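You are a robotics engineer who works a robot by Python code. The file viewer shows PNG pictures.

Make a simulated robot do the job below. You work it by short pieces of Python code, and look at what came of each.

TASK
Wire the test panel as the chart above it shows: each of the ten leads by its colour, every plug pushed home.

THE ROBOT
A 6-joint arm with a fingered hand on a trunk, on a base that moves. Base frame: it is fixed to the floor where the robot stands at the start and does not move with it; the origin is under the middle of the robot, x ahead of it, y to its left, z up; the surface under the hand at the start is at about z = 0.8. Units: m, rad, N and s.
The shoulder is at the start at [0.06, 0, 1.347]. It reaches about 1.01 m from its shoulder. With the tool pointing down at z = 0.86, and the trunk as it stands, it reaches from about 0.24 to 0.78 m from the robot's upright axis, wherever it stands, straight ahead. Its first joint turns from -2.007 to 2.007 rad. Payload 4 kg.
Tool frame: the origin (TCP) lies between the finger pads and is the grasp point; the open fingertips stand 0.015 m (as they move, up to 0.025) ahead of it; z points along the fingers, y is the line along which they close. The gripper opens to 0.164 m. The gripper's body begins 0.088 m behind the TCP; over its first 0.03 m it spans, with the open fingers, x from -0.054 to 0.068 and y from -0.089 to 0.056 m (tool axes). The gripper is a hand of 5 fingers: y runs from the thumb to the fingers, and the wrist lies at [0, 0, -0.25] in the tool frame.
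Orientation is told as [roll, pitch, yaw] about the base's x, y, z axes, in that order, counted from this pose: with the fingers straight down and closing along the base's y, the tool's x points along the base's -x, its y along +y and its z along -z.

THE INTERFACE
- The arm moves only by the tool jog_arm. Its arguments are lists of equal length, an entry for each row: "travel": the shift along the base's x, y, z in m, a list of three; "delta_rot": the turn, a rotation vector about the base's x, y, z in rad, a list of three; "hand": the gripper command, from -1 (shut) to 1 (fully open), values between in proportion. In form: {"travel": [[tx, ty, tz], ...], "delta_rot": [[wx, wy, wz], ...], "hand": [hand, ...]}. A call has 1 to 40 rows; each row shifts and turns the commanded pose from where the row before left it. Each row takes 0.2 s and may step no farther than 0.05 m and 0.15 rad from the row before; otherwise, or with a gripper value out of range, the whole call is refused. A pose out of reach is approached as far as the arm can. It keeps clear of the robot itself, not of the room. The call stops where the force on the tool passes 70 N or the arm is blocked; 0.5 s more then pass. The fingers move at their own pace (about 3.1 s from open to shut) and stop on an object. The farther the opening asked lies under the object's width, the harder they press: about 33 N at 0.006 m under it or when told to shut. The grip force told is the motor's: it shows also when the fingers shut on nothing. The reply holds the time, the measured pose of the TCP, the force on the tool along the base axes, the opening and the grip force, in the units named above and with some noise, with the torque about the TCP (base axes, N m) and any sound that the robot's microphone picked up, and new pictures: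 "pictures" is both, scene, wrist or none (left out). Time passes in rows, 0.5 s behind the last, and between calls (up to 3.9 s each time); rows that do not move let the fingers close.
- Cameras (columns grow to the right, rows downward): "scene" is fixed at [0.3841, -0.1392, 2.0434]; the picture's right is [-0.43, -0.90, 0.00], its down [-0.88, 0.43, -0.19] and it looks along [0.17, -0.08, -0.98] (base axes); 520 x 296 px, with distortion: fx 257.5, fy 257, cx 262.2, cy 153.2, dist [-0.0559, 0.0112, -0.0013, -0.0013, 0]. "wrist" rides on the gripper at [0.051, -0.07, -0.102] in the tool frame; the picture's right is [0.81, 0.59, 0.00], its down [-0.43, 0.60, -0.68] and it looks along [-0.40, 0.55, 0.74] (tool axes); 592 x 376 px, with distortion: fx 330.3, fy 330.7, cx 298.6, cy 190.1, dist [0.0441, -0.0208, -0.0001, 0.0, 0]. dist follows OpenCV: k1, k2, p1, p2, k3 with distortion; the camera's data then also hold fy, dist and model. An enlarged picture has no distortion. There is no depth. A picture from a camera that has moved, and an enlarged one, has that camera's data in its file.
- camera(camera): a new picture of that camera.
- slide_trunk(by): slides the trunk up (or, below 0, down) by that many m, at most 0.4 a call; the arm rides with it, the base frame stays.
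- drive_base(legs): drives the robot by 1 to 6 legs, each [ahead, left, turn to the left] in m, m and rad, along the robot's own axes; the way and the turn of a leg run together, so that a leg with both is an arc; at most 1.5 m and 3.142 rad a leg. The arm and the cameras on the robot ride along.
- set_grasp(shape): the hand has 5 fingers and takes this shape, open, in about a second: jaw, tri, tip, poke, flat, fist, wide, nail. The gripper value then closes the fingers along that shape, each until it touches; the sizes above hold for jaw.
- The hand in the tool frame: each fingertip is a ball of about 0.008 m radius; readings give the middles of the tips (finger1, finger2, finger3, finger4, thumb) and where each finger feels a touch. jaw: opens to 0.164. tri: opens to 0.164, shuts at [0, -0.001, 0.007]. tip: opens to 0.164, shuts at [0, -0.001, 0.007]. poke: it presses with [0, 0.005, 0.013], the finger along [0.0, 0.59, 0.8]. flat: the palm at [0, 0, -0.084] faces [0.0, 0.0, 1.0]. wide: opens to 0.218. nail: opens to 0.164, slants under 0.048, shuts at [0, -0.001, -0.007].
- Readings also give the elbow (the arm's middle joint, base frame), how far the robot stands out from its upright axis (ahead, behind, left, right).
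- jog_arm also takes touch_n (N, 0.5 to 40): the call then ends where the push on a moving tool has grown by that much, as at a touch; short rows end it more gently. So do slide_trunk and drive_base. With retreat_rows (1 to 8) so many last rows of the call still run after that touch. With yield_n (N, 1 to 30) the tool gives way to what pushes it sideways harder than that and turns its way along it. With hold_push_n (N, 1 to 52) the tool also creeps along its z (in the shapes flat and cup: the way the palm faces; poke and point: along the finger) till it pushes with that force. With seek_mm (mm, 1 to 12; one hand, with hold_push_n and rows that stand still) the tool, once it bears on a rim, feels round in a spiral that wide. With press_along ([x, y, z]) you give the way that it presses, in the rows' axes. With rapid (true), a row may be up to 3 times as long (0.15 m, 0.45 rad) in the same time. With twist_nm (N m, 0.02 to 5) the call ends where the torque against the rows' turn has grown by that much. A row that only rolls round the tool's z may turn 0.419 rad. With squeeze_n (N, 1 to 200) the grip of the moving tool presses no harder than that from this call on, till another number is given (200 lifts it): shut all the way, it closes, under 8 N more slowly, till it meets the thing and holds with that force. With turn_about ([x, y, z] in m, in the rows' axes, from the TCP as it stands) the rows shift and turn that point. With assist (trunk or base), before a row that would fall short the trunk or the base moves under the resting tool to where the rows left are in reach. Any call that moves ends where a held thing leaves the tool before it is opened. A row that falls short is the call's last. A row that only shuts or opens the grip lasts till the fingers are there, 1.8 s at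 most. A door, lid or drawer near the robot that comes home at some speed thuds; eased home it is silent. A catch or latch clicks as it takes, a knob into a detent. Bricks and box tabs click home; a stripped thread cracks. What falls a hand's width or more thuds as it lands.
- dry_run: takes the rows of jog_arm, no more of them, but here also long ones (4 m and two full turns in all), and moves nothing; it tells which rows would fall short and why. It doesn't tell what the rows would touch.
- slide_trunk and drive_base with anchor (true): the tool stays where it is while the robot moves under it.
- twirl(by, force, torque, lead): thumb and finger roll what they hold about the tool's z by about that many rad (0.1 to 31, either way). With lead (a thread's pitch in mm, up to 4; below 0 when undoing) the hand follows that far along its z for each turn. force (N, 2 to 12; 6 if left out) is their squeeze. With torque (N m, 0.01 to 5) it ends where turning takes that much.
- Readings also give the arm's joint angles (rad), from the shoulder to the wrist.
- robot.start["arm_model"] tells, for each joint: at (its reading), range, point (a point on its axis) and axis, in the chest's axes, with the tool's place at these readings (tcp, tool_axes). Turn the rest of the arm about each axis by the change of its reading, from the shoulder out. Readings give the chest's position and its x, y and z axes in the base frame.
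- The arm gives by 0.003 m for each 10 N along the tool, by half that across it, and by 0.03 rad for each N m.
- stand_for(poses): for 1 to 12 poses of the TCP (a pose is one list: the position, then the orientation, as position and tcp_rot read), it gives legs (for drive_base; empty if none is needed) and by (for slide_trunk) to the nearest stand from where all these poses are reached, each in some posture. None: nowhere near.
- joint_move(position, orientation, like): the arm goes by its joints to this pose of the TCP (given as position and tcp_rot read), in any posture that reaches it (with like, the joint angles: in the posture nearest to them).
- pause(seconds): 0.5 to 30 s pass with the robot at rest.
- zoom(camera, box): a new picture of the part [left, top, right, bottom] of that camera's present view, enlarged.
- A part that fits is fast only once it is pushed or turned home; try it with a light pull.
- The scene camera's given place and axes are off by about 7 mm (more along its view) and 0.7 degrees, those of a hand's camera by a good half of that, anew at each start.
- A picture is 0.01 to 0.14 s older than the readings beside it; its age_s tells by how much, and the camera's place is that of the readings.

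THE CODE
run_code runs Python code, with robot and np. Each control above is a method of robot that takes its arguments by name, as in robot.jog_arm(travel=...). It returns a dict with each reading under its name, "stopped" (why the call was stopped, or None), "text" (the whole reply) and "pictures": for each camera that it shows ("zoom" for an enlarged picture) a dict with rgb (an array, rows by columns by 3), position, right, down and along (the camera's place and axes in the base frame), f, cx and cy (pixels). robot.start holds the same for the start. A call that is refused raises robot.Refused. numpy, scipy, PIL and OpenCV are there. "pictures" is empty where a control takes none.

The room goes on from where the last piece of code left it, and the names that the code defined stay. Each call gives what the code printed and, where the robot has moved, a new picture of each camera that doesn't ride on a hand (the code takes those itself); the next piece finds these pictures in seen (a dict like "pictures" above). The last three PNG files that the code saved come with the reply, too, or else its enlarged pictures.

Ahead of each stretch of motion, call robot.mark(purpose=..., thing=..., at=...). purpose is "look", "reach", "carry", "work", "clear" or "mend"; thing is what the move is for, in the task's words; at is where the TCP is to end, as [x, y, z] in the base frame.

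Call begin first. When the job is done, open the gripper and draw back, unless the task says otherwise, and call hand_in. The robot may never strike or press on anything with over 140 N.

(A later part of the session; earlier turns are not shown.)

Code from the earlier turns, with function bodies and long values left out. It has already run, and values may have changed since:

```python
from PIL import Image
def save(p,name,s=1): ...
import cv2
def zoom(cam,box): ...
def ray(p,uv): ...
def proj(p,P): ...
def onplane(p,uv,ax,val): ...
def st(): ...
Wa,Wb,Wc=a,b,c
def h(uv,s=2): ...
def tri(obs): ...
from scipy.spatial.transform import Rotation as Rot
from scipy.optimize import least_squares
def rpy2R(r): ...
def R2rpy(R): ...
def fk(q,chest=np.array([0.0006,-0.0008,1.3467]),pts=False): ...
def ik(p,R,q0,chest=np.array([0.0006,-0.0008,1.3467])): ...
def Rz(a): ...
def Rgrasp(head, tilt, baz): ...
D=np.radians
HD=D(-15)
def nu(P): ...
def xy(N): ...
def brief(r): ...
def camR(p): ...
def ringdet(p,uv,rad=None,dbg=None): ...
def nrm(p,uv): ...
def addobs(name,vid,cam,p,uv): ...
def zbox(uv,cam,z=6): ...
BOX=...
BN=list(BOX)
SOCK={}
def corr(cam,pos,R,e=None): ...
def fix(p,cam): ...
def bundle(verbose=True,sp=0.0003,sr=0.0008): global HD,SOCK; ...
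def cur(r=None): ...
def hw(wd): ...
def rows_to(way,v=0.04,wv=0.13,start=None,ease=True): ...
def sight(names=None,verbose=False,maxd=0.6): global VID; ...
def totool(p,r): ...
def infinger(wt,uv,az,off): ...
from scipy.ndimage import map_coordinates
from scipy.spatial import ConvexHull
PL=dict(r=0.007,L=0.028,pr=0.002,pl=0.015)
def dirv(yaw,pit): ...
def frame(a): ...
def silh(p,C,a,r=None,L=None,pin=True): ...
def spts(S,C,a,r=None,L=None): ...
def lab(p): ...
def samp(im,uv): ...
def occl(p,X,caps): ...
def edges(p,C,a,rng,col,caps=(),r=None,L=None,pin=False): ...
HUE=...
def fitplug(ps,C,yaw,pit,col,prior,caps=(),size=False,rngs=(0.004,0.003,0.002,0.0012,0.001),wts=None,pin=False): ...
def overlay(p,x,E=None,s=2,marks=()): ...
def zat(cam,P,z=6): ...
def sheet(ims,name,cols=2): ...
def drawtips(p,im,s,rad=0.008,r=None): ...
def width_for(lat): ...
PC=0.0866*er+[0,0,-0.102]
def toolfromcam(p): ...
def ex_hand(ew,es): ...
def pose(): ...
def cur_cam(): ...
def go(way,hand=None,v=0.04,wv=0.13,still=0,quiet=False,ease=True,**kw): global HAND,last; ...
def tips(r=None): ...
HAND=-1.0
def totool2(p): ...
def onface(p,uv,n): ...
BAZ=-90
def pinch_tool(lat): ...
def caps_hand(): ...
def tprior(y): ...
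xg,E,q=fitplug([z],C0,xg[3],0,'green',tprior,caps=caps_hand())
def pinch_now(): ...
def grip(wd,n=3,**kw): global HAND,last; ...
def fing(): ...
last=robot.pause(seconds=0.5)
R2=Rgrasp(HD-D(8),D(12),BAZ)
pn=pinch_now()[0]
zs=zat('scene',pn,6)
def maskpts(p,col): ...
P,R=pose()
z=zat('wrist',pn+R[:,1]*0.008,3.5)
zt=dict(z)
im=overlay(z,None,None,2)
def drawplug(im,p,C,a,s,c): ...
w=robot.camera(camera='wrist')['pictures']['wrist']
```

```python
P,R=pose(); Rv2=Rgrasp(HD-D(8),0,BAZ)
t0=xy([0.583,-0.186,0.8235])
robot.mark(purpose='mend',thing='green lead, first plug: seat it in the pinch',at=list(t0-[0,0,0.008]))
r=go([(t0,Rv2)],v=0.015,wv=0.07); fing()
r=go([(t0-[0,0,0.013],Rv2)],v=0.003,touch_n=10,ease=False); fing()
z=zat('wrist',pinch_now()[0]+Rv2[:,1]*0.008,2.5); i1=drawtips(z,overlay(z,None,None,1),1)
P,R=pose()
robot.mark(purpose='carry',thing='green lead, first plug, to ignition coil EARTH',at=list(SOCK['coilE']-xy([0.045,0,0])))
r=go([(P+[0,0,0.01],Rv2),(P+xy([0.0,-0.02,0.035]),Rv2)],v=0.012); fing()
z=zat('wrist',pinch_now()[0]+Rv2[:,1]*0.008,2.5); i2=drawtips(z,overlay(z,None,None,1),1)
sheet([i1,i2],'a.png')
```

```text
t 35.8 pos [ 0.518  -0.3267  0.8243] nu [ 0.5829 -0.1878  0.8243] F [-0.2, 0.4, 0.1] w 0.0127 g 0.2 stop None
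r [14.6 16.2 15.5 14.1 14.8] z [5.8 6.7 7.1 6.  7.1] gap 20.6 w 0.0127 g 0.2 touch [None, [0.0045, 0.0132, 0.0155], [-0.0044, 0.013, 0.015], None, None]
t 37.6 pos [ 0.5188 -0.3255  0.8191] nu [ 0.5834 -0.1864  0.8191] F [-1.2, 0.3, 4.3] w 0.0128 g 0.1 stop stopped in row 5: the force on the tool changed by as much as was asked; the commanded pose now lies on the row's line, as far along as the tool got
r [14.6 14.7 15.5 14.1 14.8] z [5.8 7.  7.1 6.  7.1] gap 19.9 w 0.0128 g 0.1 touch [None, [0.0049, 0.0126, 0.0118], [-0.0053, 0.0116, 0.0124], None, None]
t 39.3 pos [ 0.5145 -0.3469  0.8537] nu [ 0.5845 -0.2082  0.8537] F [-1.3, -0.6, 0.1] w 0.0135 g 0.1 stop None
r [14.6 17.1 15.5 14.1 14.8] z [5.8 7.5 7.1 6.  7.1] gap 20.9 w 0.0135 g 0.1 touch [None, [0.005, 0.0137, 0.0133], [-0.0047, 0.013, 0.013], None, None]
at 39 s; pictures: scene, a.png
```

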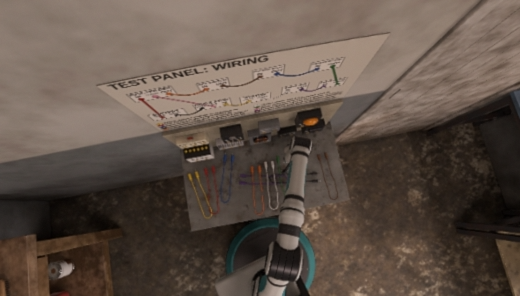

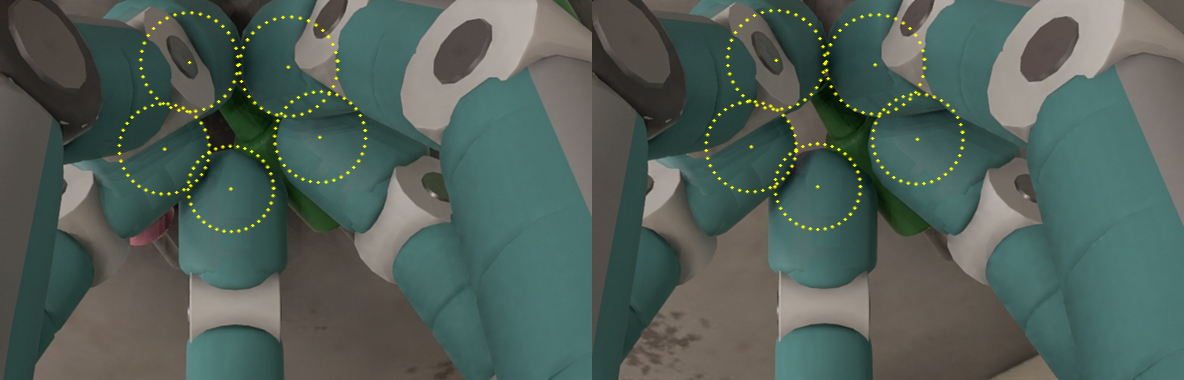

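```python
NV=lambda: xy([1,0,0])
def Rins(phi,yawoff=0): return Rz(yawoff)@Rgrasp(HD,phi,BAZ)
Ri=Rins(D(25),D(-5))
tipT=np.array([0.003,0.047,0.009])
tg=SOCK['coilE']-NV()*0.03-Ri@tipT
print(nu(tg))
P,R=pose()
r=go([((P+tg)/2+[0,0,0.012],Rins(D(13),D(-7))),(tg,Ri)],v=0.02,wv=0.07); fing(); print(last['joint angles'])
w=sight(verbose=True); wf=fix(w,'wrist')
P,R=pose(); pn=pinch_now()[0]
z=zat('wrist',pn+R[:,1]*0.012,3.0); zs=zat('scene',pn+R[:,1]*0.012,6)
Image.fromarray(overlay(z,None,None,2)).save('a.png')
Image.fromarray(overlay(zs,None,None,2)).save('b.png')
save(zoom('scene',[225,120,355,215]),'c.png',2)
```

```text
[ 0.6123 -0.3428  0.8446]
t 41.6 pos [ 0.5084 -0.4843  0.8439] nu [ 0.6128 -0.3428  0.8439] F [0.3, -0.4, -0.5] w 0.0134 g 0.1 stop None
r [14.6 14.6 15.5 14.1 14.8] z [5.8 6.7 7.1 6.  7.1] gap 18.7 w 0.0134 g 0.1 touch [None, [0.0054, 0.0126, 0.0127], [-0.0045, 0.0131, 0.0146], None, None]
[0.913, 0.49, 0.0, 1.609, 0.363, 0.71, -0.813]
sighted []
at 43 s; pictures: scene, a.png, b.png, c.png
```

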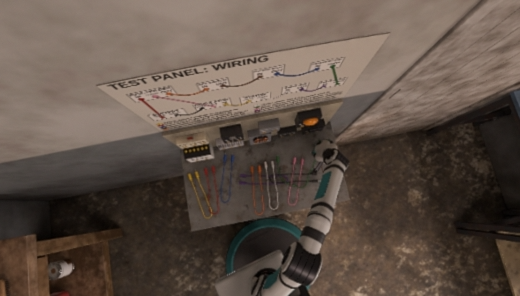

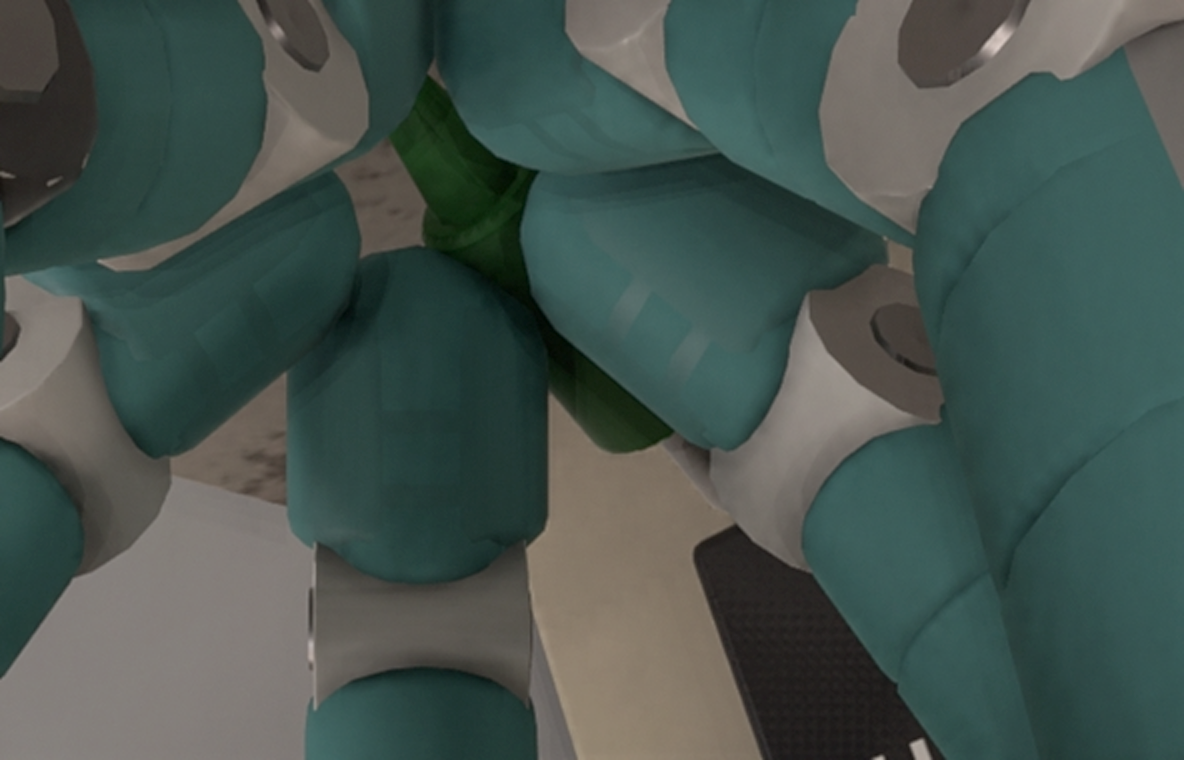

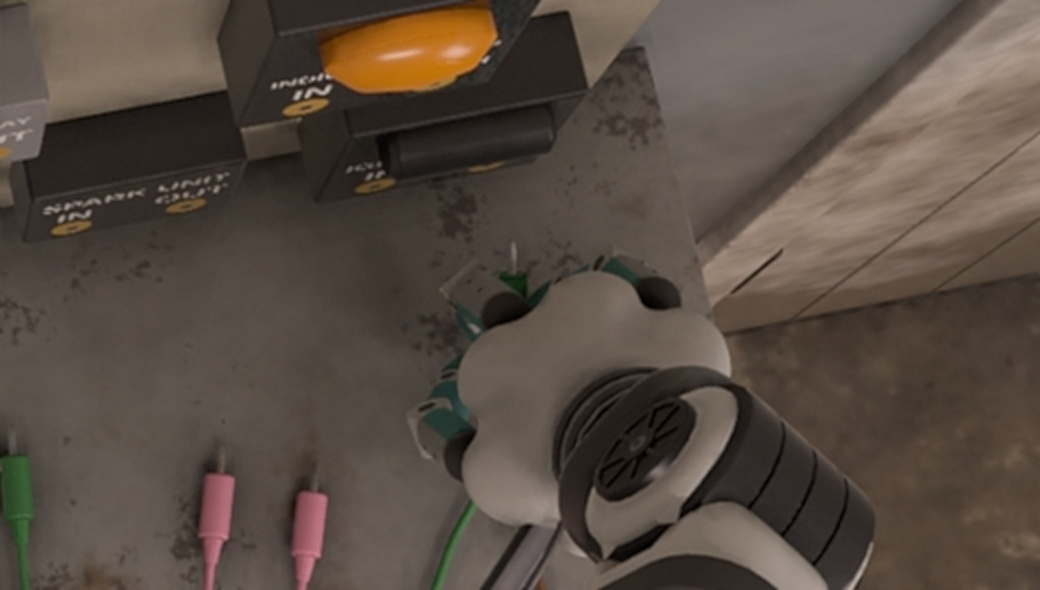

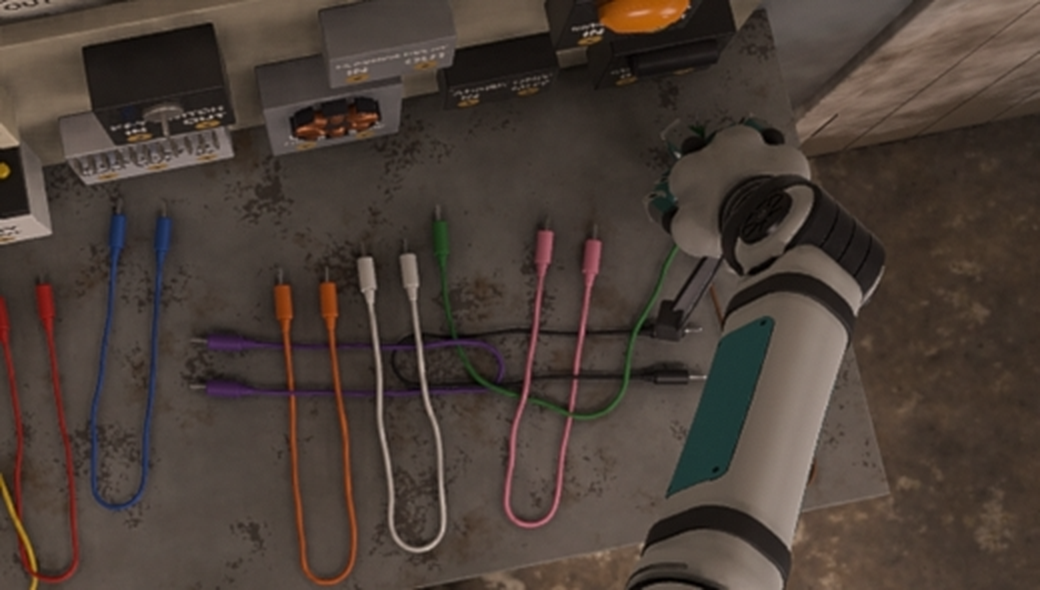

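```python
PL['pl']=0.0138; PL['pr']=0.0018
def tealmask(p):
    if 'teal' not in p:
        L=lab(p); ch=np.linalg.norm(L[...,1:],axis=-1); an=np.degrees(np.arctan2(L[...,2],L[...,1]))%360
        p['teal']=(an>160)&(an<235)&(ch>4)
    return p['teal']
def colmask(p,col):
    L=lab(p); ch=np.linalg.norm(L[...,1:],axis=-1)
    return (L[...,1:]@HUE[col]>0.93*ch)&(ch>8)
def outline(p,C,a,parts='bcp'):
    e1,e2=frame(a); t=np.linspace(0,2*np.pi,40,endpoint=False); cs=np.cos(t)[:,None]*e1+np.sin(t)[:,None]*e2; L=PL['L']/2; r=PL['r']
    rings={'b':[(L,r-0.0007),(L-0.0007,r),(-L+0.0007,r),(-L,r-0.0007)],'c':[(-L,0.0040),(-L-0.010,0.0027)],'p':[(L,PL['pr']),(L+PL['pl']-0.0018,PL['pr']),(L+PL['pl']-0.0005,0.0012),(L+PL['pl'],0.0002)]}
    out=[]
    for k in parts:
        uv=proj(p,np.vstack([C+a*s+cs*rr for s,rr in rings[k]])); out.append(ConvexHull(uv))
    return out
def sdist(hulls,uv):
    return np.min([ (uv@H.equations[:,:2].T+H.equations[:,2]).max(1) for H in hulls],axis=0)
def drawout(im,p,C,a,s,c=(255,255,0)):
    for H in outline(p,C,a):
        q=np.round(((H.points[H.vertices]+0.5)*s-0.5)*16).astype(np.int32); cv2.polylines(im,[q],True,c,1,cv2.LINE_AA,4)
    return im
P,R=pose()
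pw_free=h([(392,140),(408,172),(427,205),(423,232),(552,395),(575,422),(600,446),(622,453),(645,448),(666,438),(440,86),(455,108)])
pw_pin=h([(672,455),(695,482),(712,502)])
ps_pin=h([(513,242.5),(509.5,255),(517,255),(509.5,266),(517.5,266)])
ps_bar=h([(500,274),(526,274),(506,272.5),(520,272.5),(527.5,280)])
def f(y):
    C=P+R@y[:3]; a=R@dirv(*y[3:5]); sw=0.14/z['f']; ss=1.2/zs['f']
    return np.r_[sdist(outline(z,C,a,'bc'),pw_free[:10])*sw/0.0002,sdist(outline(z,C,a,'p'),pw_pin)*sw/0.0002,sdist(outline(zs,C,a,'p'),ps_pin)*ss/0.0005,sdist(outline(zs,C,a,'b'),ps_bar)*ss/0.0007,(y[0]-(y[1]-0.012)/np.tan(y[3]))/0.001]
rr=least_squares(f,[0,0.02,0.012,D(86),D(-8)],x_scale=[1e-3]*3+[0.05]*2,loss='soft_l1'); y=rr.x
print(y[:3],np.degrees(y[3:]),np.round(rr.fun,1),np.sqrt(np.diag(np.linalg.inv(rr.jac.T@rr.jac))))
C=P+R@y[:3]; a_=R@dirv(*y[3:5]); print('tip',nu(C+a_*(0.0125+PL['pl'])),'tip tool',y[:3]+dirv(*y[3:5])*0.0263,'at pinch',y[:3]+dirv(*y[3:5])*(0.012-y[1]),'dir',nu(a_))
Image.fromarray(drawout(overlay(z,None,None,2),z,C,a_,2)).save('a.png')
Image.fromarray(drawtips(zs,drawout(overlay(zs,None,None,4,marks=[SOCK['coilE'],SOCK['coilI']]),zs,C,a_,4),4)[200:800,600:1500]).save('b.png')
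```

```text
[0.0003 0.0191 0.0115] [89.8202 -3.6558] [-1.4 -0.2  0.3  0.9  0.5  0.6 -0.2  0.5  0.2  0.  -0.5 -0.6 -0.7  0.9 -3.3  2.6 -3.6  2.7 -0.5  1.1 -0.4 -0.1  1.4  0.3] [0.0002 0.0003 0.0006 0.0266 0.0725]
tip [ 0.657  -0.3461  0.8531] tip tool [0.0004 0.0454 0.0098] at pinch [0.0003 0.012  0.012 ] dir [ 0.8775 -0.073   0.474 ]
at 43 s; pictures: a.png, b.png
```

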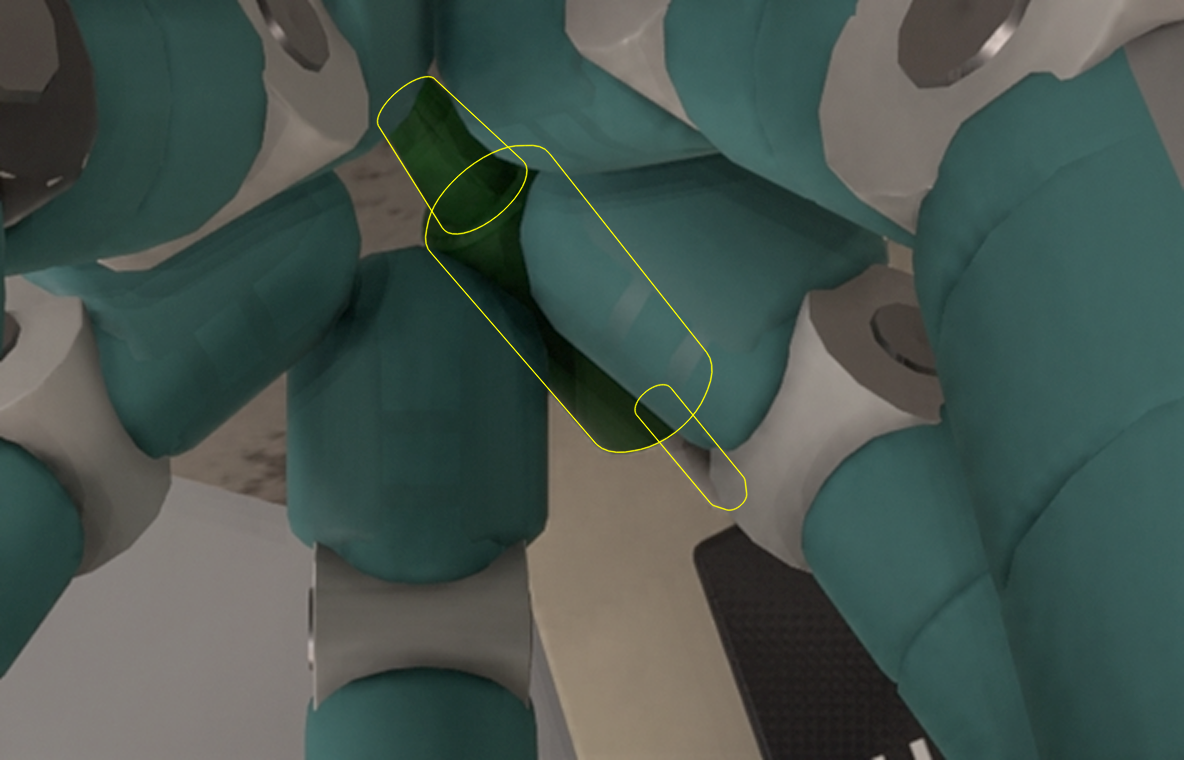

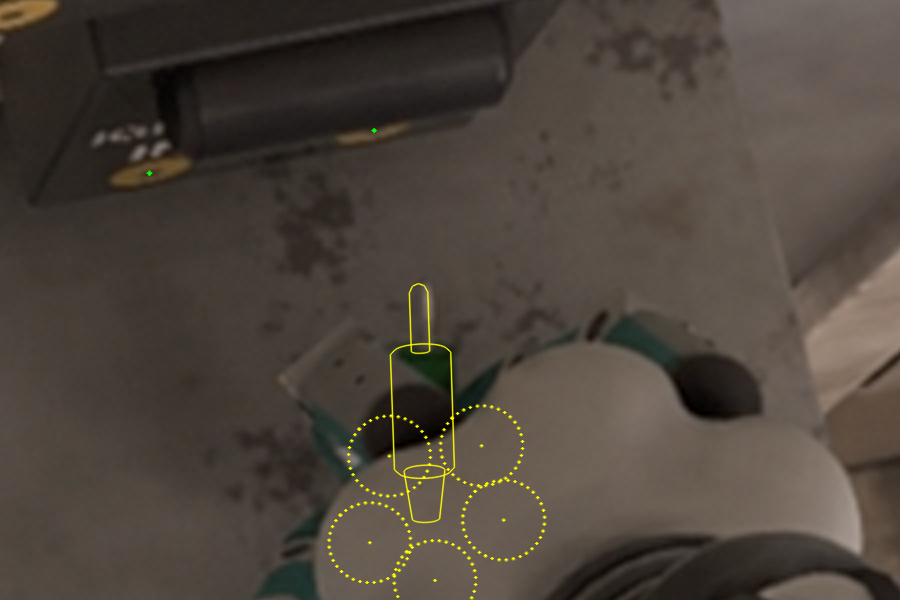

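```python
def env():
    n={b:nu(SOCK[BOX[b][0]])[0] for b in BN}
    B={'bat':(0.157,0.272,0.83,0.925),'reg':(0.009,0.123,0.844,0.936),'sta':(-0.121,-0.021,0.829,0.977),'spa':(-0.24,-0.156,0.852,0.921),'coil':(-0.365,-0.276,0.842,0.946),
       'fus':(0.141,0.257,1.002,1.068),'key':(-0.003,0.081,0.987,1.083),'fla':(-0.153,-0.068,1.002,1.075),'lamp':(-0.316,-0.226,0.987,1.096)}
    E={k:(np.array([n[k],v[0],v[2]]),np.array([0.75,v[1],v[3]])) for k,v in B.items()}
    for k,b,dp,v in [('cyl','coil',0.014,(-0.352,-0.288,0.912,0.936)),('dome','lamp',0.02,(-0.294,-0.248,1.045,1.09)),('keyk','key',0.024,(0.034,0.044,1.05,1.08)),('coils','sta',0.012,(-0.102,-0.042,0.905,0.963)),('fins','reg',0.011,(0.012,0.12,0.905,0.934))]:
        E[k]=(np.array([n[b]-dp,v[0],v[2]]),np.array([0.75,v[1],v[3]]))
    E['board']=(np.array([0.721,-0.5,0.8]),np.array([0.8,0.4,1.6])); E['table']=(np.array([0.33,-0.45,0.7]),np.array([0.8,0.33,0.8]))
    for s in PLUGGED:
        c=nu(SOCK[s]); E['plug_'+s]=(c-[0.037,0.006,0.006],c+[0,0.006,0.006])
    return E
PLUGGED=[]
def handsph(rt):
    out=[];k=np.array([0,0,1.])
    for i,az in enumerate((-18,54,126,198,270)):
        e=np.array([np.cos(D(az)),np.sin(D(az)),0])
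        pts=[e*rt+k*0.0065,e*(rt+0.017)+k*-0.0100,e*(0.0585+(rt-0.028)*0.75)+k*-0.039,e*0.044+k*-0.09]
        for j,(A,B,rad) in enumerate(zip(pts[:-1],pts[1:],(0.0095,0.0105,0.0115))):
            for t in np.linspace(0,1,5): out.append((A+(B-A)*t,rad,'f%d.%d'%(i+1,j)))
        out+=[(e*0.040+k*-0.098,0.016,'palm'),(e*0.03+k*-0.118,0.024,'palm')]
    out+=[(k*-0.16,0.042,'wrist'),(k*-0.2,0.045,'wrist'),(k*-0.25,0.06,'wrist'),(PC+k*-0.005,0.02,'cam'),(PC*0.7+k*-0.045,0.015,'cam')]
    return np.array([o[0] for o in out]),np.array([o[1] for o in out]),[o[2] for o in out]
def clear(P,R,rt=0.015,top=3,skip=()):
    c,rad,nm=handsph(rt); X=nu(P+c@R.T); res=[]
    for k,(lo,hi) in env().items():
        if k in skip: continue
        d=np.linalg.norm(np.maximum(np.maximum(lo-X,X-hi),0),axis=1)-rad; i=d.argmin(); res.append((round(float(d[i])*1000,1),k,nm[i]))
    return sorted(res)[:top]
tipT=np.array([0.0004,0.0454,0.0098]); pivT=np.array([0.0003,0.012,0.012])
for s in ('coilE','staP','spaI','keyI','lampI','regO'):
    for ph in (10,15,20,25):
        R=Rins(D(ph)); print(s,ph,clear(SOCK[s]+NV()*0.003-R@tipT,R))
    for ph in (30,40,50):
        R=Rins(D(ph)); print(s,'home',ph,clear(SOCK[s]-NV()*0.0196-R@pivT,R))
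```

```text
coilE 10 [(-11.0, 'cyl', 'f2.2'), (-0.2, 'coil', 'f2.2'), (16.7, 'lamp', 'palm')]
coilE 15 [(-5.9, 'cyl', 'f2.2'), (3.9, 'coil', 'f2.2'), (27.6, 'lamp', 'palm')]
coilE 20 [(-0.9, 'cyl', 'f2.2'), (7.8, 'coil', 'f2.2'), (29.3, 'table', 'f5.0')]
coilE 25 [(4.0, 'cyl', 'f2.2'), (11.5, 'coil', 'f2.2'), (24.3, 'table', 'f5.0')]
coilE home 30 [(-4.2, 'cyl', 'f2.2'), (8.1, 'coil', 'f3.1'), (38.1, 'table', 'f5.0')]
coilE home 40 [(5.9, 'cyl', 'f2.2'), (12.6, 'coil', 'f2.1'), (33.7, 'table', 'f5.0')]
coilE home 50 [(14.2, 'coil', 'f2.0'), (14.9, 'cyl', 'f2.1'), (26.3, 'table', 'f5.1')]
staP 10 [(-8.6, 'coils', 'f2.2'), (-0.2, 'sta', 'f2.2'), (25.2, 'spa', 'f3.2')]
staP 15 [(-3.3, 'coils', 'f2.2'), (3.9, 'sta', 'f2.2'), (22.3, 'table', 'f5.0')]
staP 20 [(2.1, 'coils', 'f2.2'), (7.8, 'sta', 'f2.2'), (17.2, 'table', 'f5.0')]
staP 25 [(7.5, 'coils', 'f2.2'), (11.5, 'sta', 'f2.2'), (12.2, 'table', 'f5.0')]
staP home 30 [(-1.7, 'coils', 'f2.2'), (8.1, 'sta', 'f3.1'), (26.0, 'table', 'f5.0')]
staP home 40 [(8.3, 'coils', 'f2.2'), (12.6, 'sta', 'f2.1'), (21.6, 'table', 'f5.0')]
staP home 50 [(14.1, 'table', 'f5.1'), (14.2, 'sta', 'f2.0'), (18.4, 'coils', 'f2.2')]
spaI 10 [(-0.2, 'spa', 'f3.2'), (13.1, 'fla', 'palm'), (14.9, 'sta', 'f2.2')]
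spaI 15 [(3.9, 'spa', 'f3.2'), (16.3, 'sta', 'f2.2'), (24.4, 'fla', 'palm')]
spaI 20 [(7.8, 'spa', 'f3.2'), (18.1, 'sta', 'f2.2'), (33.0, 'coils', 'f2.2')]
spaI 25 [(11.5, 'spa', 'f3.2'), (20.2, 'sta', 'f2.2'), (33.4, 'coils', 'f2.2')]
spaI home 30 [(8.1, 'spa', 'f3.1'), (19.1, 'sta', 'f2.2'), (33.1, 'coils', 'f2.2')]
spaI home 40 [(12.6, 'spa', 'f2.1'), (25.7, 'sta', 'f2.2'), (35.3, 'coils', 'f2.2')]
spaI home 50 [(14.2, 'spa', 'f2.0'), (31.7, 'sta', 'f2.1'), (36.1, 'table', 'f5.1')]
keyI 10 [(-11.5, 'keyk', 'f3.2'), (-0.2, 'key', 'f3.2'), (41.7, 'board', 'f2.2')]
keyI 15 [(-11.5, 'keyk', 'f3.2'), (3.9, 'key', 'f3.2'), (44.2, 'fus', 'f2.2')]
keyI 20 [(-10.9, 'keyk', 'f3.2'), (7.8, 'key', 'f3.2'), (46.1, 'fus', 'f2.2')]
keyI 25 [(-6.2, 'keyk', 'f3.2'), (11.5, 'key', 'f3.2'), (48.1, 'fus', 'f2.2')]
keyI home 30 [(-11.5, 'keyk', 'f3.2'), (8.1, 'key', 'f3.1'), (47.1, 'fus', 'f2.2')]
keyI home 40 [(-5.2, 'keyk', 'f3.1'), (12.6, 'key', 'f3.1'), (53.0, 'fus', 'f2.2')]
keyI home 50 [(3.3, 'keyk', 'f3.1'), (14.2, 'key', 'f2.0'), (55.8, 'fins', 'f5.0')]
lampI 10 [(-11.5, 'dome', 'f3.2'), (-0.2, 'lamp', 'f3.2'), (33.8, 'board', 'f3.2')]
lampI 15 [(-11.5, 'dome', 'f3.2'), (3.9, 'lamp', 'f3.2'), (37.8, 'board', 'f2.2')]
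lampI 20 [(-11.5, 'dome', 'f3.2'), (7.8, 'lamp', 'f3.2'), (41.7, 'board', 'f2.2')]
lampI 25 [(-8.0, 'dome', 'f3.2'), (11.5, 'lamp', 'f3.2'), (45.4, 'board', 'f3.2')]
lampI home 30 [(-10.2, 'dome', 'f3.2'), (8.1, 'lamp', 'f3.1'), (42.0, 'board', 'f3.1')]
lampI home 40 [(-2.9, 'dome', 'f3.1'), (12.6, 'lamp', 'f2.1'), (46.5, 'board', 'f2.1')]
lampI home 50 [(4.4, 'dome', 'f3.1'), (14.2, 'lamp', 'f2.0'), (48.1, 'board', 'f2.0')]
regO 10 [(-11.2, 'fins', 'f2.2'), (-0.2, 'reg', 'f2.2'), (1.5, 'keyk', 'wrist')]
regO 15 [(-7.0, 'fins', 'f3.2'), (3.9, 'reg', 'f3.2'), (16.3, 'key', 'palm')]
regO 20 [(-2.7, 'fins', 'f2.2'), (7.8, 'reg', 'f2.2'), (27.4, 'key', 'palm')]
regO 25 [(1.5, 'fins', 'f3.2'), (11.5, 'reg', 'f3.2'), (26.2, 'table', 'f5.0')]
regO home 30 [(-1.2, 'fins', 'f2.2'), (8.1, 'reg', 'f2.1'), (34.9, 'key', 'palm')]
regO home 40 [(6.6, 'fins', 'f3.1'), (12.6, 'reg', 'f3.1'), (35.6, 'table', 'f5.0')]
regO home 50 [(13.9, 'fins', 'f2.1'), (14.2, 'reg', 'f2.0'), (28.2, 'table', 'f5.1')]
at 43 s; pictures: none, as the robot has not moved
```

```python
aT=dirv(D(89.8),D(-3.7)); ballT=tipT-aT*0.0018
Ri=Rins(D(25)); SK='coilE'
tg=SOCK[SK]-NV()*0.0058-Ri@ballT
r=go([(tg,Ri)],v=0.008,wv=0.04,still=1); fing()
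P,R=pose(); print('ball',(nu(P+R@ballT)-nu(SOCK[SK]))*1000)
C=P+R@(tipT-aT*0.0263); a_=R@aT
z=zat('wrist',P+R@np.array([0,0.033,0.011]),3.5); zs=zat('scene',P+R@tipT,6)
Image.fromarray(drawout(overlay(z,None,None,2,marks=[SOCK[SK]]),z,C,a_,2)).save('a.png')
i0=overlay(zs,None,None,6)[600:1200,1260:1860]; i1=drawout(overlay(zs,None,None,6,marks=[SOCK['coilE'],SOCK['coilI']]),zs,C,a_,6)[600:1200,1260:1860]
sheet([i0,i1],'b.png')
```

```text
t 44.3 pos [ 0.5333 -0.4918  0.8491] nu [ 0.6387 -0.3439  0.8491] F [0.0, -0.1, -0.5] w 0.0135 g 0.0 stop None
r [14.6 14.6 14.6 14.1 14.8] z [5.8 6.7 6.9 6.  7.1] gap 17.4 w 0.0135 g 0.0 touch [None, [0.0052, 0.0129, 0.0136], [-0.0043, 0.0133, 0.0144], None, None]
ball [-5.5552 -0.0428  0.2178]
at 44 s; pictures: scene, a.png, b.png
```

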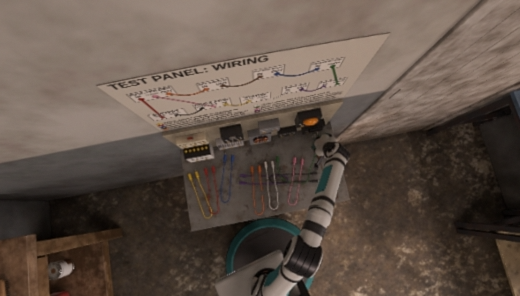

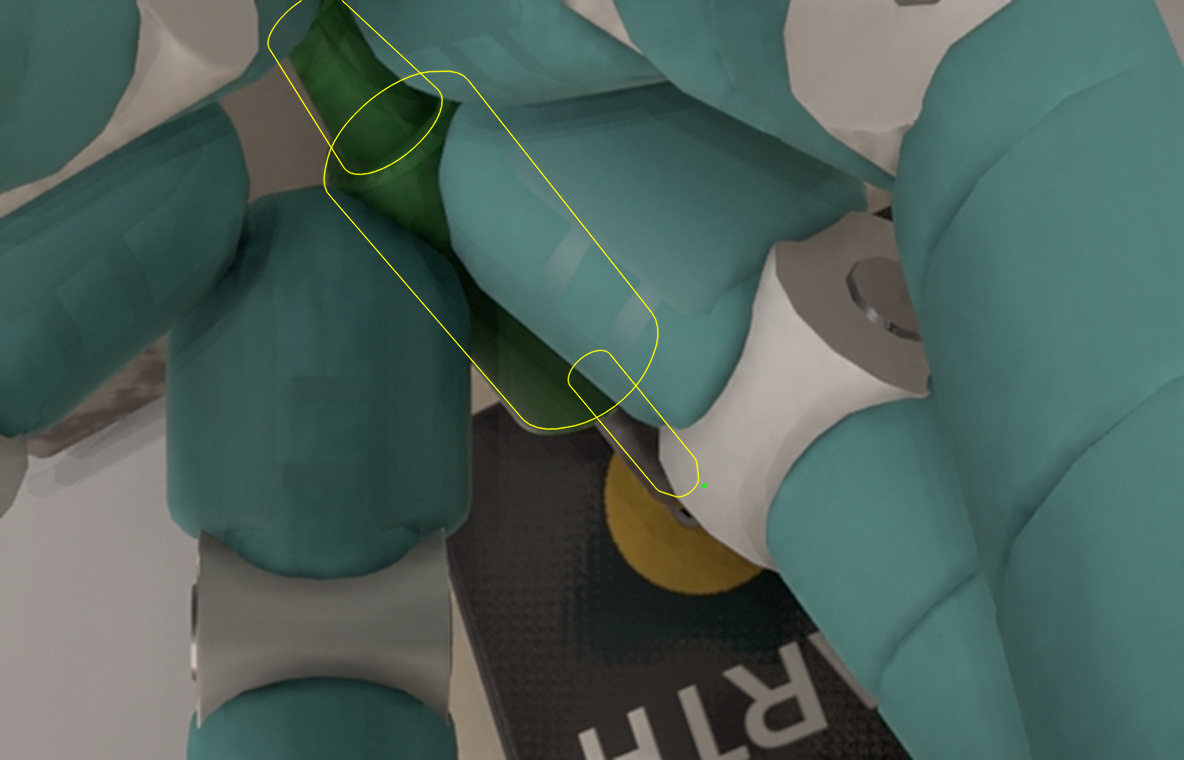

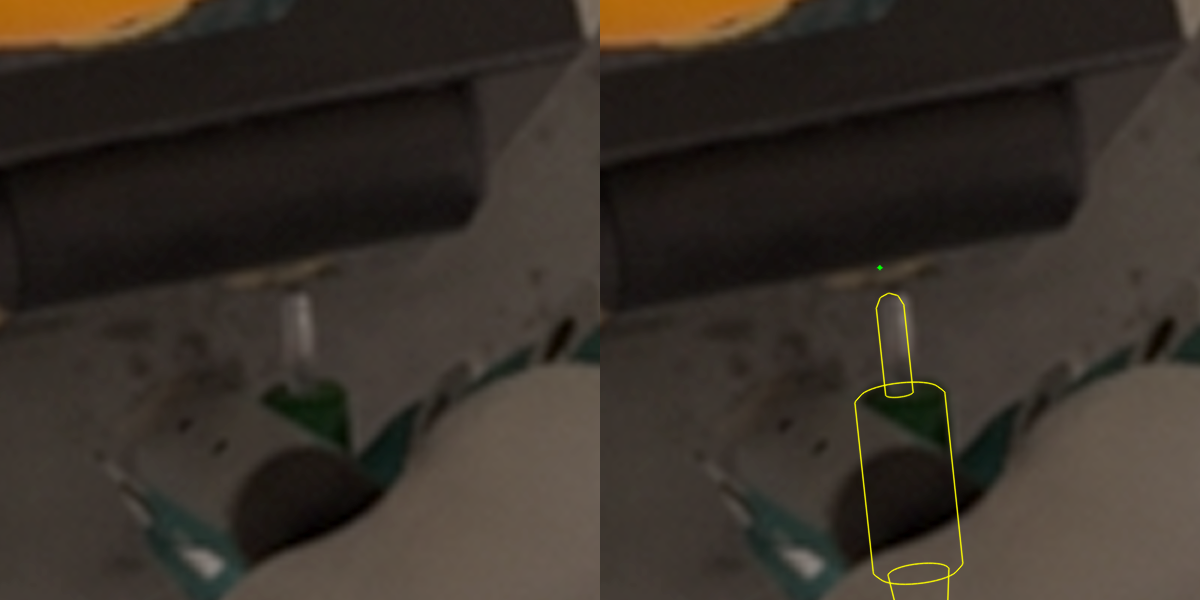

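```python
RINGR=[None]
def ringarc(p,s,rad=None,dbg=False):
    S=SOCK[s]; nn=NV(); uu=xy([0,1,0]); zz=np.array([0,0,1.]); c=np.zeros(2); r0=rad or RINGR[0] or 0.0085
    im=cv2.GaussianBlur(p['rgb'].astype(np.float32),(0,0),0.8); ych=((im[...,0]+im[...,1])/2-im[...,2])/(im.sum(-1)/3+25)
    H,W_=ych.shape; caps=caps_hand() if p.get('cam','wrist')=='wrist' else []
    for it,rng in enumerate((0.003,0.002,0.001)):
        th=np.linspace(0,2*np.pi,72,endpoint=False); rs=r0+np.linspace(-rng,rng,41)
        G=S+(c[0]+rs[None,:,None]*np.cos(th)[:,None,None])*uu+(c[1]+rs[None,:,None]*np.sin(th)[:,None,None])*zz
        uv=proj(p,G.reshape(-1,3)).reshape(72,41,2); v=map_coordinates(ych,[uv[...,1],uv[...,0]],order=1,mode='nearest')
        g=-np.gradient(cv2.GaussianBlur(v,(7,1),1.5),axis=1); k=g.argmax(1)
        ins=(uv[...,0].min(1)>1)&(uv[...,0].max(1)<W_-2)&(uv[...,1].min(1)>1)&(uv[...,1].max(1)<H-2)
        ok=ins&(v[:,0]>0.33)&(v[:,-1]<v[:,0]-0.2)&(k>0)&(k<40)
        pts=np.c_[c[0]+rs[k]*np.cos(th),c[1]+rs[k]*np.sin(th)]
        ok&=occl(p,S+pts[:,:1]*uu+pts[:,1:]*zz,caps)
        if ok.sum()<8: return None
        q=pts[ok]
        rr=least_squares(lambda y:np.r_[(np.linalg.norm(q-y[:2],axis=1)-y[2])/0.0001,(y[2]-r0)/(0.00002 if RINGR[0] else 0.01),y[:2]/0.003],np.r_[c,r0],loss='cauchy',x_scale=1e-3); c=rr.x[:2]; 
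        if not RINGR[0]: r0=rr.x[2]
    return S+c[0]*uu+c[1]*zz,int((np.abs(rr.fun[:len(q)])<2).sum()),rr.x[2]
_ch=caps_hand; caps_hand=lambda:[]
for s in ('regI','staC','fusO','fusC'): print(s,ringarc(fix(Wa,'wrist'),s))
caps_hand=_ch
o=ringarc(z,SK); print(o,(nu(o[0])-nu(SOCK[SK]))*1000)
```

```text
regI (array([ 0.6764, -0.1431,  0.857 ]), 17, np.float64(0.007178869529788651))
staC (array([ 0.6557, -0.2166,  0.8425]), 20, np.float64(0.0076923941954630815))
fusO (array([ 0.7078, -0.0132,  1.0151]), 21, np.float64(0.007215390291517781))
fusC (array([0.7173, 0.0237, 1.0153]), 13, np.float64(0.006927588411705822))
(array([ 0.5817, -0.5044,  0.8565]), 27, np.float64(0.008245685773626117)) [ 0.     -0.1732  0.1334]
at 45 s; pictures: none, as the robot has not moved
```

```python
RINGR[0]=0.008
tipT=tipT+[-0.0007,0,0]; ballT=ballT+[-0.0007,0,0]
def rel(T=None):
    P,R=pose(); return (nu(P+R@(ballT if T is None else T))-nu(SOCK[SK]))*1000
robot.mark(purpose='work',thing='green lead, first plug, into ignition coil EARTH',at=list(SOCK[SK]-NV()*0.03))
P,R=pose(); d0=(SOCK[SK]-NV()*0.004-R@ballT)-P
last=robot.jog_arm(travel=[list(d0)]+[list(NV()*0.001)]*7,delta_rot=[[0,0,0]]*8,hand=[HAND]*8,touch_n=1.8); brief(last); fing(); print('ball',rel(),'F',nu(last['contact_force']))
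def look(T=None,name='a.png',draw=True):
    P,R=pose(); T=tipT if T is None else T
    z=zat('wrist',P+R@np.array([0,0.028,0.014]),3.2); zs=zat('scene',P+R@T,6)
    i0=overlay(z,None,None,1.5,marks=[SOCK[SK]]); i1=overlay(zs,None,None,4,marks=[SOCK[SK]])
    if draw:
        C=P+R@(T-aT*0.0263); drawout(i0,z,C,R@aT,1.5); drawout(i1,zs,C,R@aT,4)
    c=((proj(zs,P+R@T)[0])*4).astype(int); i1=i1[max(c[1]-200,0):c[1]+370,max(c[0]-200,0):c[0]+200]
    Image.fromarray(np.hstack([i0,np.pad(i1,((0,570-i1.shape[0]),(0,0),(0,0)))])).save(name); return z,zs
z,zs=look()
```

```text
t 46.5 pos [ 0.5391 -0.4928  0.8492] nu [ 0.6446 -0.3435  0.8492] F [-0.8, -0.3, -0.7] w 0.014 g 0.0 stop stopped in row 7: the force on the tool changed by as much as was asked; the commanded pose now lies on the row's line, as far along as the tool got
r [14.6 14.6 14.6 14.1 14.8] z [5.8 6.7 6.9 6.  7.1] gap 17.4 w 0.014 g 0.0 touch [None, [0.0054, 0.0121, 0.0123], [-0.0047, 0.0129, 0.0124], None, None]
ball [ 0.0542 -0.4607  1.3771] F [-0.7004 -0.4893 -0.7   ]
at 47 s; pictures: scene, a.png
```

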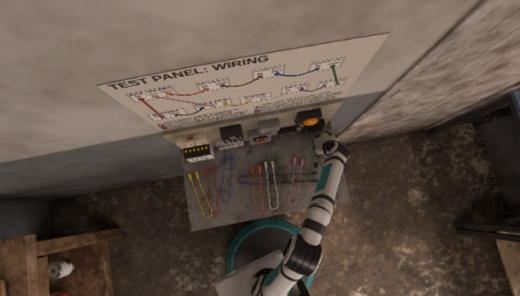

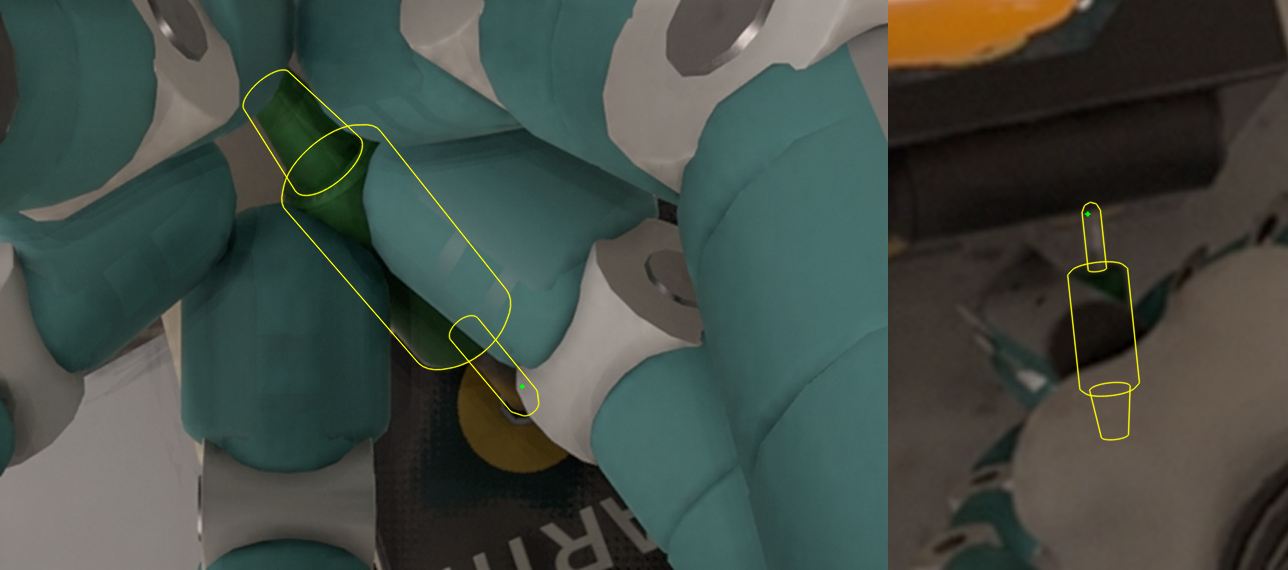

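```python
pivT=np.array([0,0.012,0.012]); LP=np.linalg.norm(ballT-pivT)
def piv_pose(al,ph,dn,dz=0):
    ball=SOCK[SK]+NV()*dn+[0,0,dz]; pin=ball-LP*dirv(HD,D(al)); R=Rins(D(ph)); return pin-R@pivT,R
def rows_rel(poses):
    tr=[list(b[0]-a[0]) for a,b in zip(poses[:-1],poses[1:])]; dr=[list(Rot.from_matrix(b[1]@a[1].T).as_rotvec()) for a,b in zip(poses[:-1],poses[1:])]; return tr,dr
def run(poses,still=0,**kw):
    global last
    tr,dr=rows_rel(poses); tr+=[[0,0,0]]*still; dr+=[[0,0,0]]*still
    last=robot.jog_arm(travel=tr,delta_rot=dr,hand=[HAND]*len(tr),**kw); brief(last); print('Fnu',nu(last.get('mean force',last['contact_force'])),'T',nu(last['ft_torque'])); return last
seq=[(28.7,25,0),(26,25,0.0005),(23,26,0.0008),(20,27,0.0011),(17,28,0.0014),(14,29,0.0018)]
ps=[piv_pose(*s) for s in seq]; print([clear(*p,top=1) for p in ps])
run(ps,still=2,touch_n=7); fing()
z,zs=look(draw=True)
```

```text
[[(5.2, 'cyl', 'f2.2')], [(4.4, 'cyl', 'f2.2')], [(4.3, 'cyl', 'f2.2')], [(4.4, 'cyl', 'f2.2')], [(4.7, 'cyl', 'f2.2')], [(5.1, 'cyl', 'f2.2')]]
t 49.0 pos [ 0.536  -0.493   0.8543] nu [ 0.6417 -0.3444  0.8543] F [-3.1, 0.2, -4.0] w 0.0135 g 0.1 stop None
Fnu [-2.259   0.1537 -3.38  ] T [-0.0229  0.1696 -0.05  ]
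r [14.6 14.  14.3 14.1 15.1] z [5.8 6.8 7.4 6.  6.3] gap 17.8 w 0.0135 g 0.1 touch [None, [0.0047, 0.0127, 0.0128], [-0.0054, 0.0114, 0.0126], None, None]
at 49 s; pictures: scene, a.png
```

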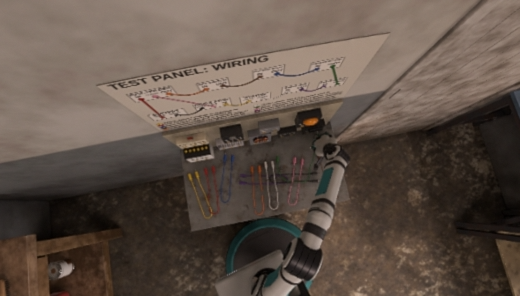

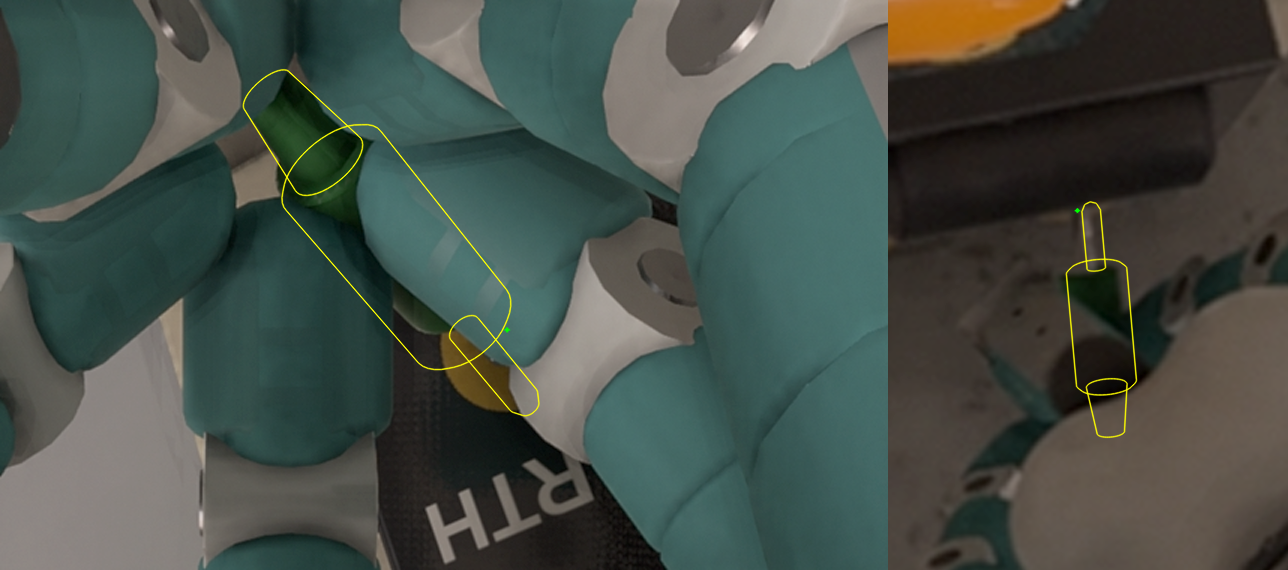

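```python
seq=[(14,29,0.0018),(11,31,0.0022),(8,33,0.0027),(5,35,0.0032),(2,38,0.0038),(0,41,0.0044),(-1,44,0.005)]
ps=[piv_pose(*s) for s in seq]; print([clear(*p,top=1) for p in ps])
run(ps,still=2,touch_n=7); fing()
z,zs=look(draw=False)
```

```text
[[(5.1, 'cyl', 'f2.2')], [(6.6, 'cyl', 'f2.2')], [(8.1, 'cyl', 'f2.2')], [(9.6, 'cyl', 'f2.2')], [(12.1, 'cyl', 'f2.2')], [(14.3, 'cyl', 'f2.1')], [(16.2, 'cyl', 'f2.1')]]
t 50.6 pos [ 0.536  -0.49    0.8549] nu [ 0.6409 -0.3415  0.8549] F [-0.2, 0.1, -0.5] w 0.0133 g 0.0 stop stopped in row 5: the force on the tool changed by as much as was asked; the commanded pose now lies on the row's line, as far along as the tool got
Fnu [-0.2186  0.0472 -0.5   ] T [ 0.    0.   -0.02]
r [14.6 13.8 14.8 14.7 14.5] z [5.8 5.8 5.9 5.7 5.6] gap 16.1 w 0.0133 g 0.0 touch [None, [0.0049, 0.0115, 0.0143], [-0.0047, 0.013, 0.0137], None, None]
at 51 s; pictures: scene, a.png
```

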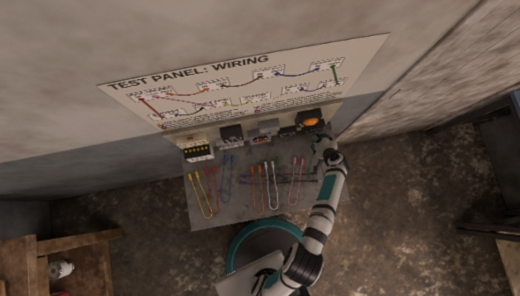

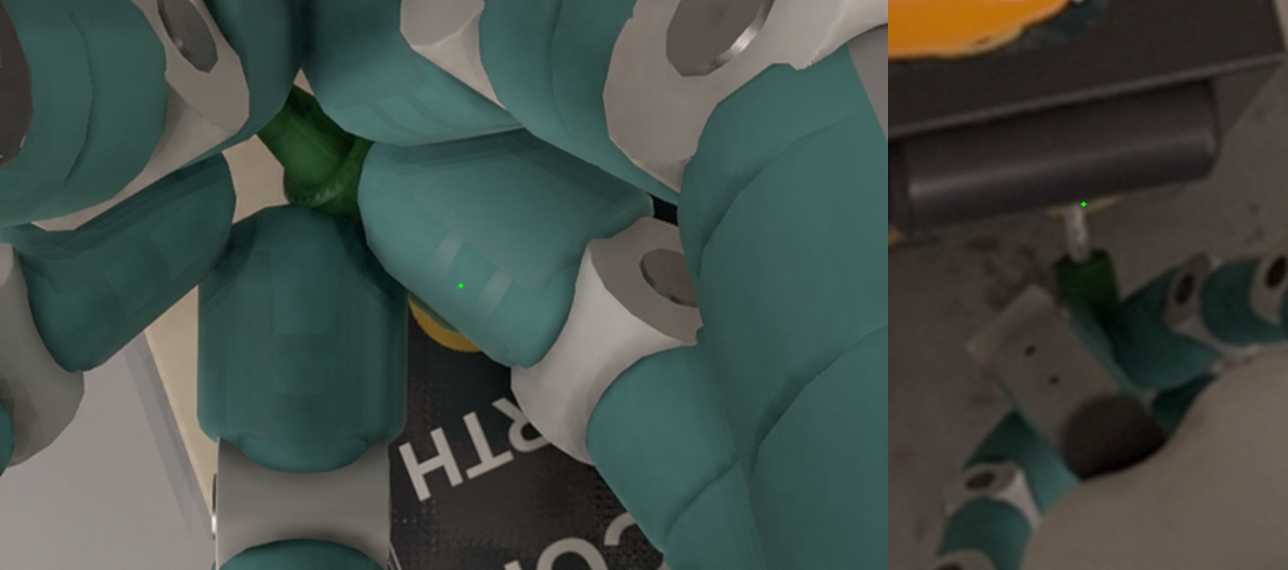

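```python
print(last['text'])
P,R=pose(); print('tilt',np.degrees(np.arccos(-R[2,2])))
z=zat('wrist',P+R@np.array([0,0.012,0.011]),4.5); zs=zat('scene',SOCK[SK]-NV()*0.015,6)
def bright(im,g=0.6): return np.clip(255*(im/255.*1.3)**g,0,255).astype(np.uint8)
Image.fromarray(bright(cv2.resize(z['rgb'],None,fx=2,fy=2,interpolation=cv2.INTER_CUBIC))).save('a.png')
Image.fromarray(bright(cv2.resize(zs['rgb'][97:197,210:310],None,fx=8,fy=8,interpolation=cv2.INTER_CUBIC))).save('b.png')
print((proj(zs,SOCK[SK])[0]-[210,97]+0.5)*8-0.5)
```

```text
time_s: 50.6
position: [0.536, -0.49, 0.8549]
tcp_rot: [0.632, 0.001, -1.828]
contact_force: [-0.2, 0.1, -0.5]
ft_torque: [0.0, 0.0, -0.02]
width: 0.0133
grasp_force: 0.0
shape: jaw
fingertips: [[0.0136, -0.0053, 0.0058], [0.008, 0.0112, 0.0058], [-0.008, 0.0125, 0.0059], [-0.0143, -0.0032, 0.0057], [-0.0004, -0.0145, 0.0056]]
touch: [-, [0.0049, 0.0115, 0.0143], [-0.0047, 0.013, 0.0137], -, -]
joint angles: [0.935, 0.49, 0.0, 1.648, 0.705, 0.607, -1.187]
elbow: [0.1767, -0.1628, 1.2465]
joints allow a turn about the tool's z of: [4.189, -1.745]
trunk travel left (down, up): [-0.477, 0.513]
robot x, y, heading: [-0.0008, 0.0006, -0.001]
stands out: [0.569, 0.308, 0.308, 0.54]
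chest position: [0.0012, -0.0006, 0.9498]
chest axes: [[1.0, 0.0003, -0.0009], [-0.0003, 1.0, 0.0008], [0.0009, -0.0008, 1.0]]
stopped in row 5: the force on the tool changed by as much as was asked; the commanded pose now lies on the row's line, as far along as the tool got
tilt 36.231879817238855
[351.2185 269.4951]
at 51 s; pictures: a.png, b.png
```

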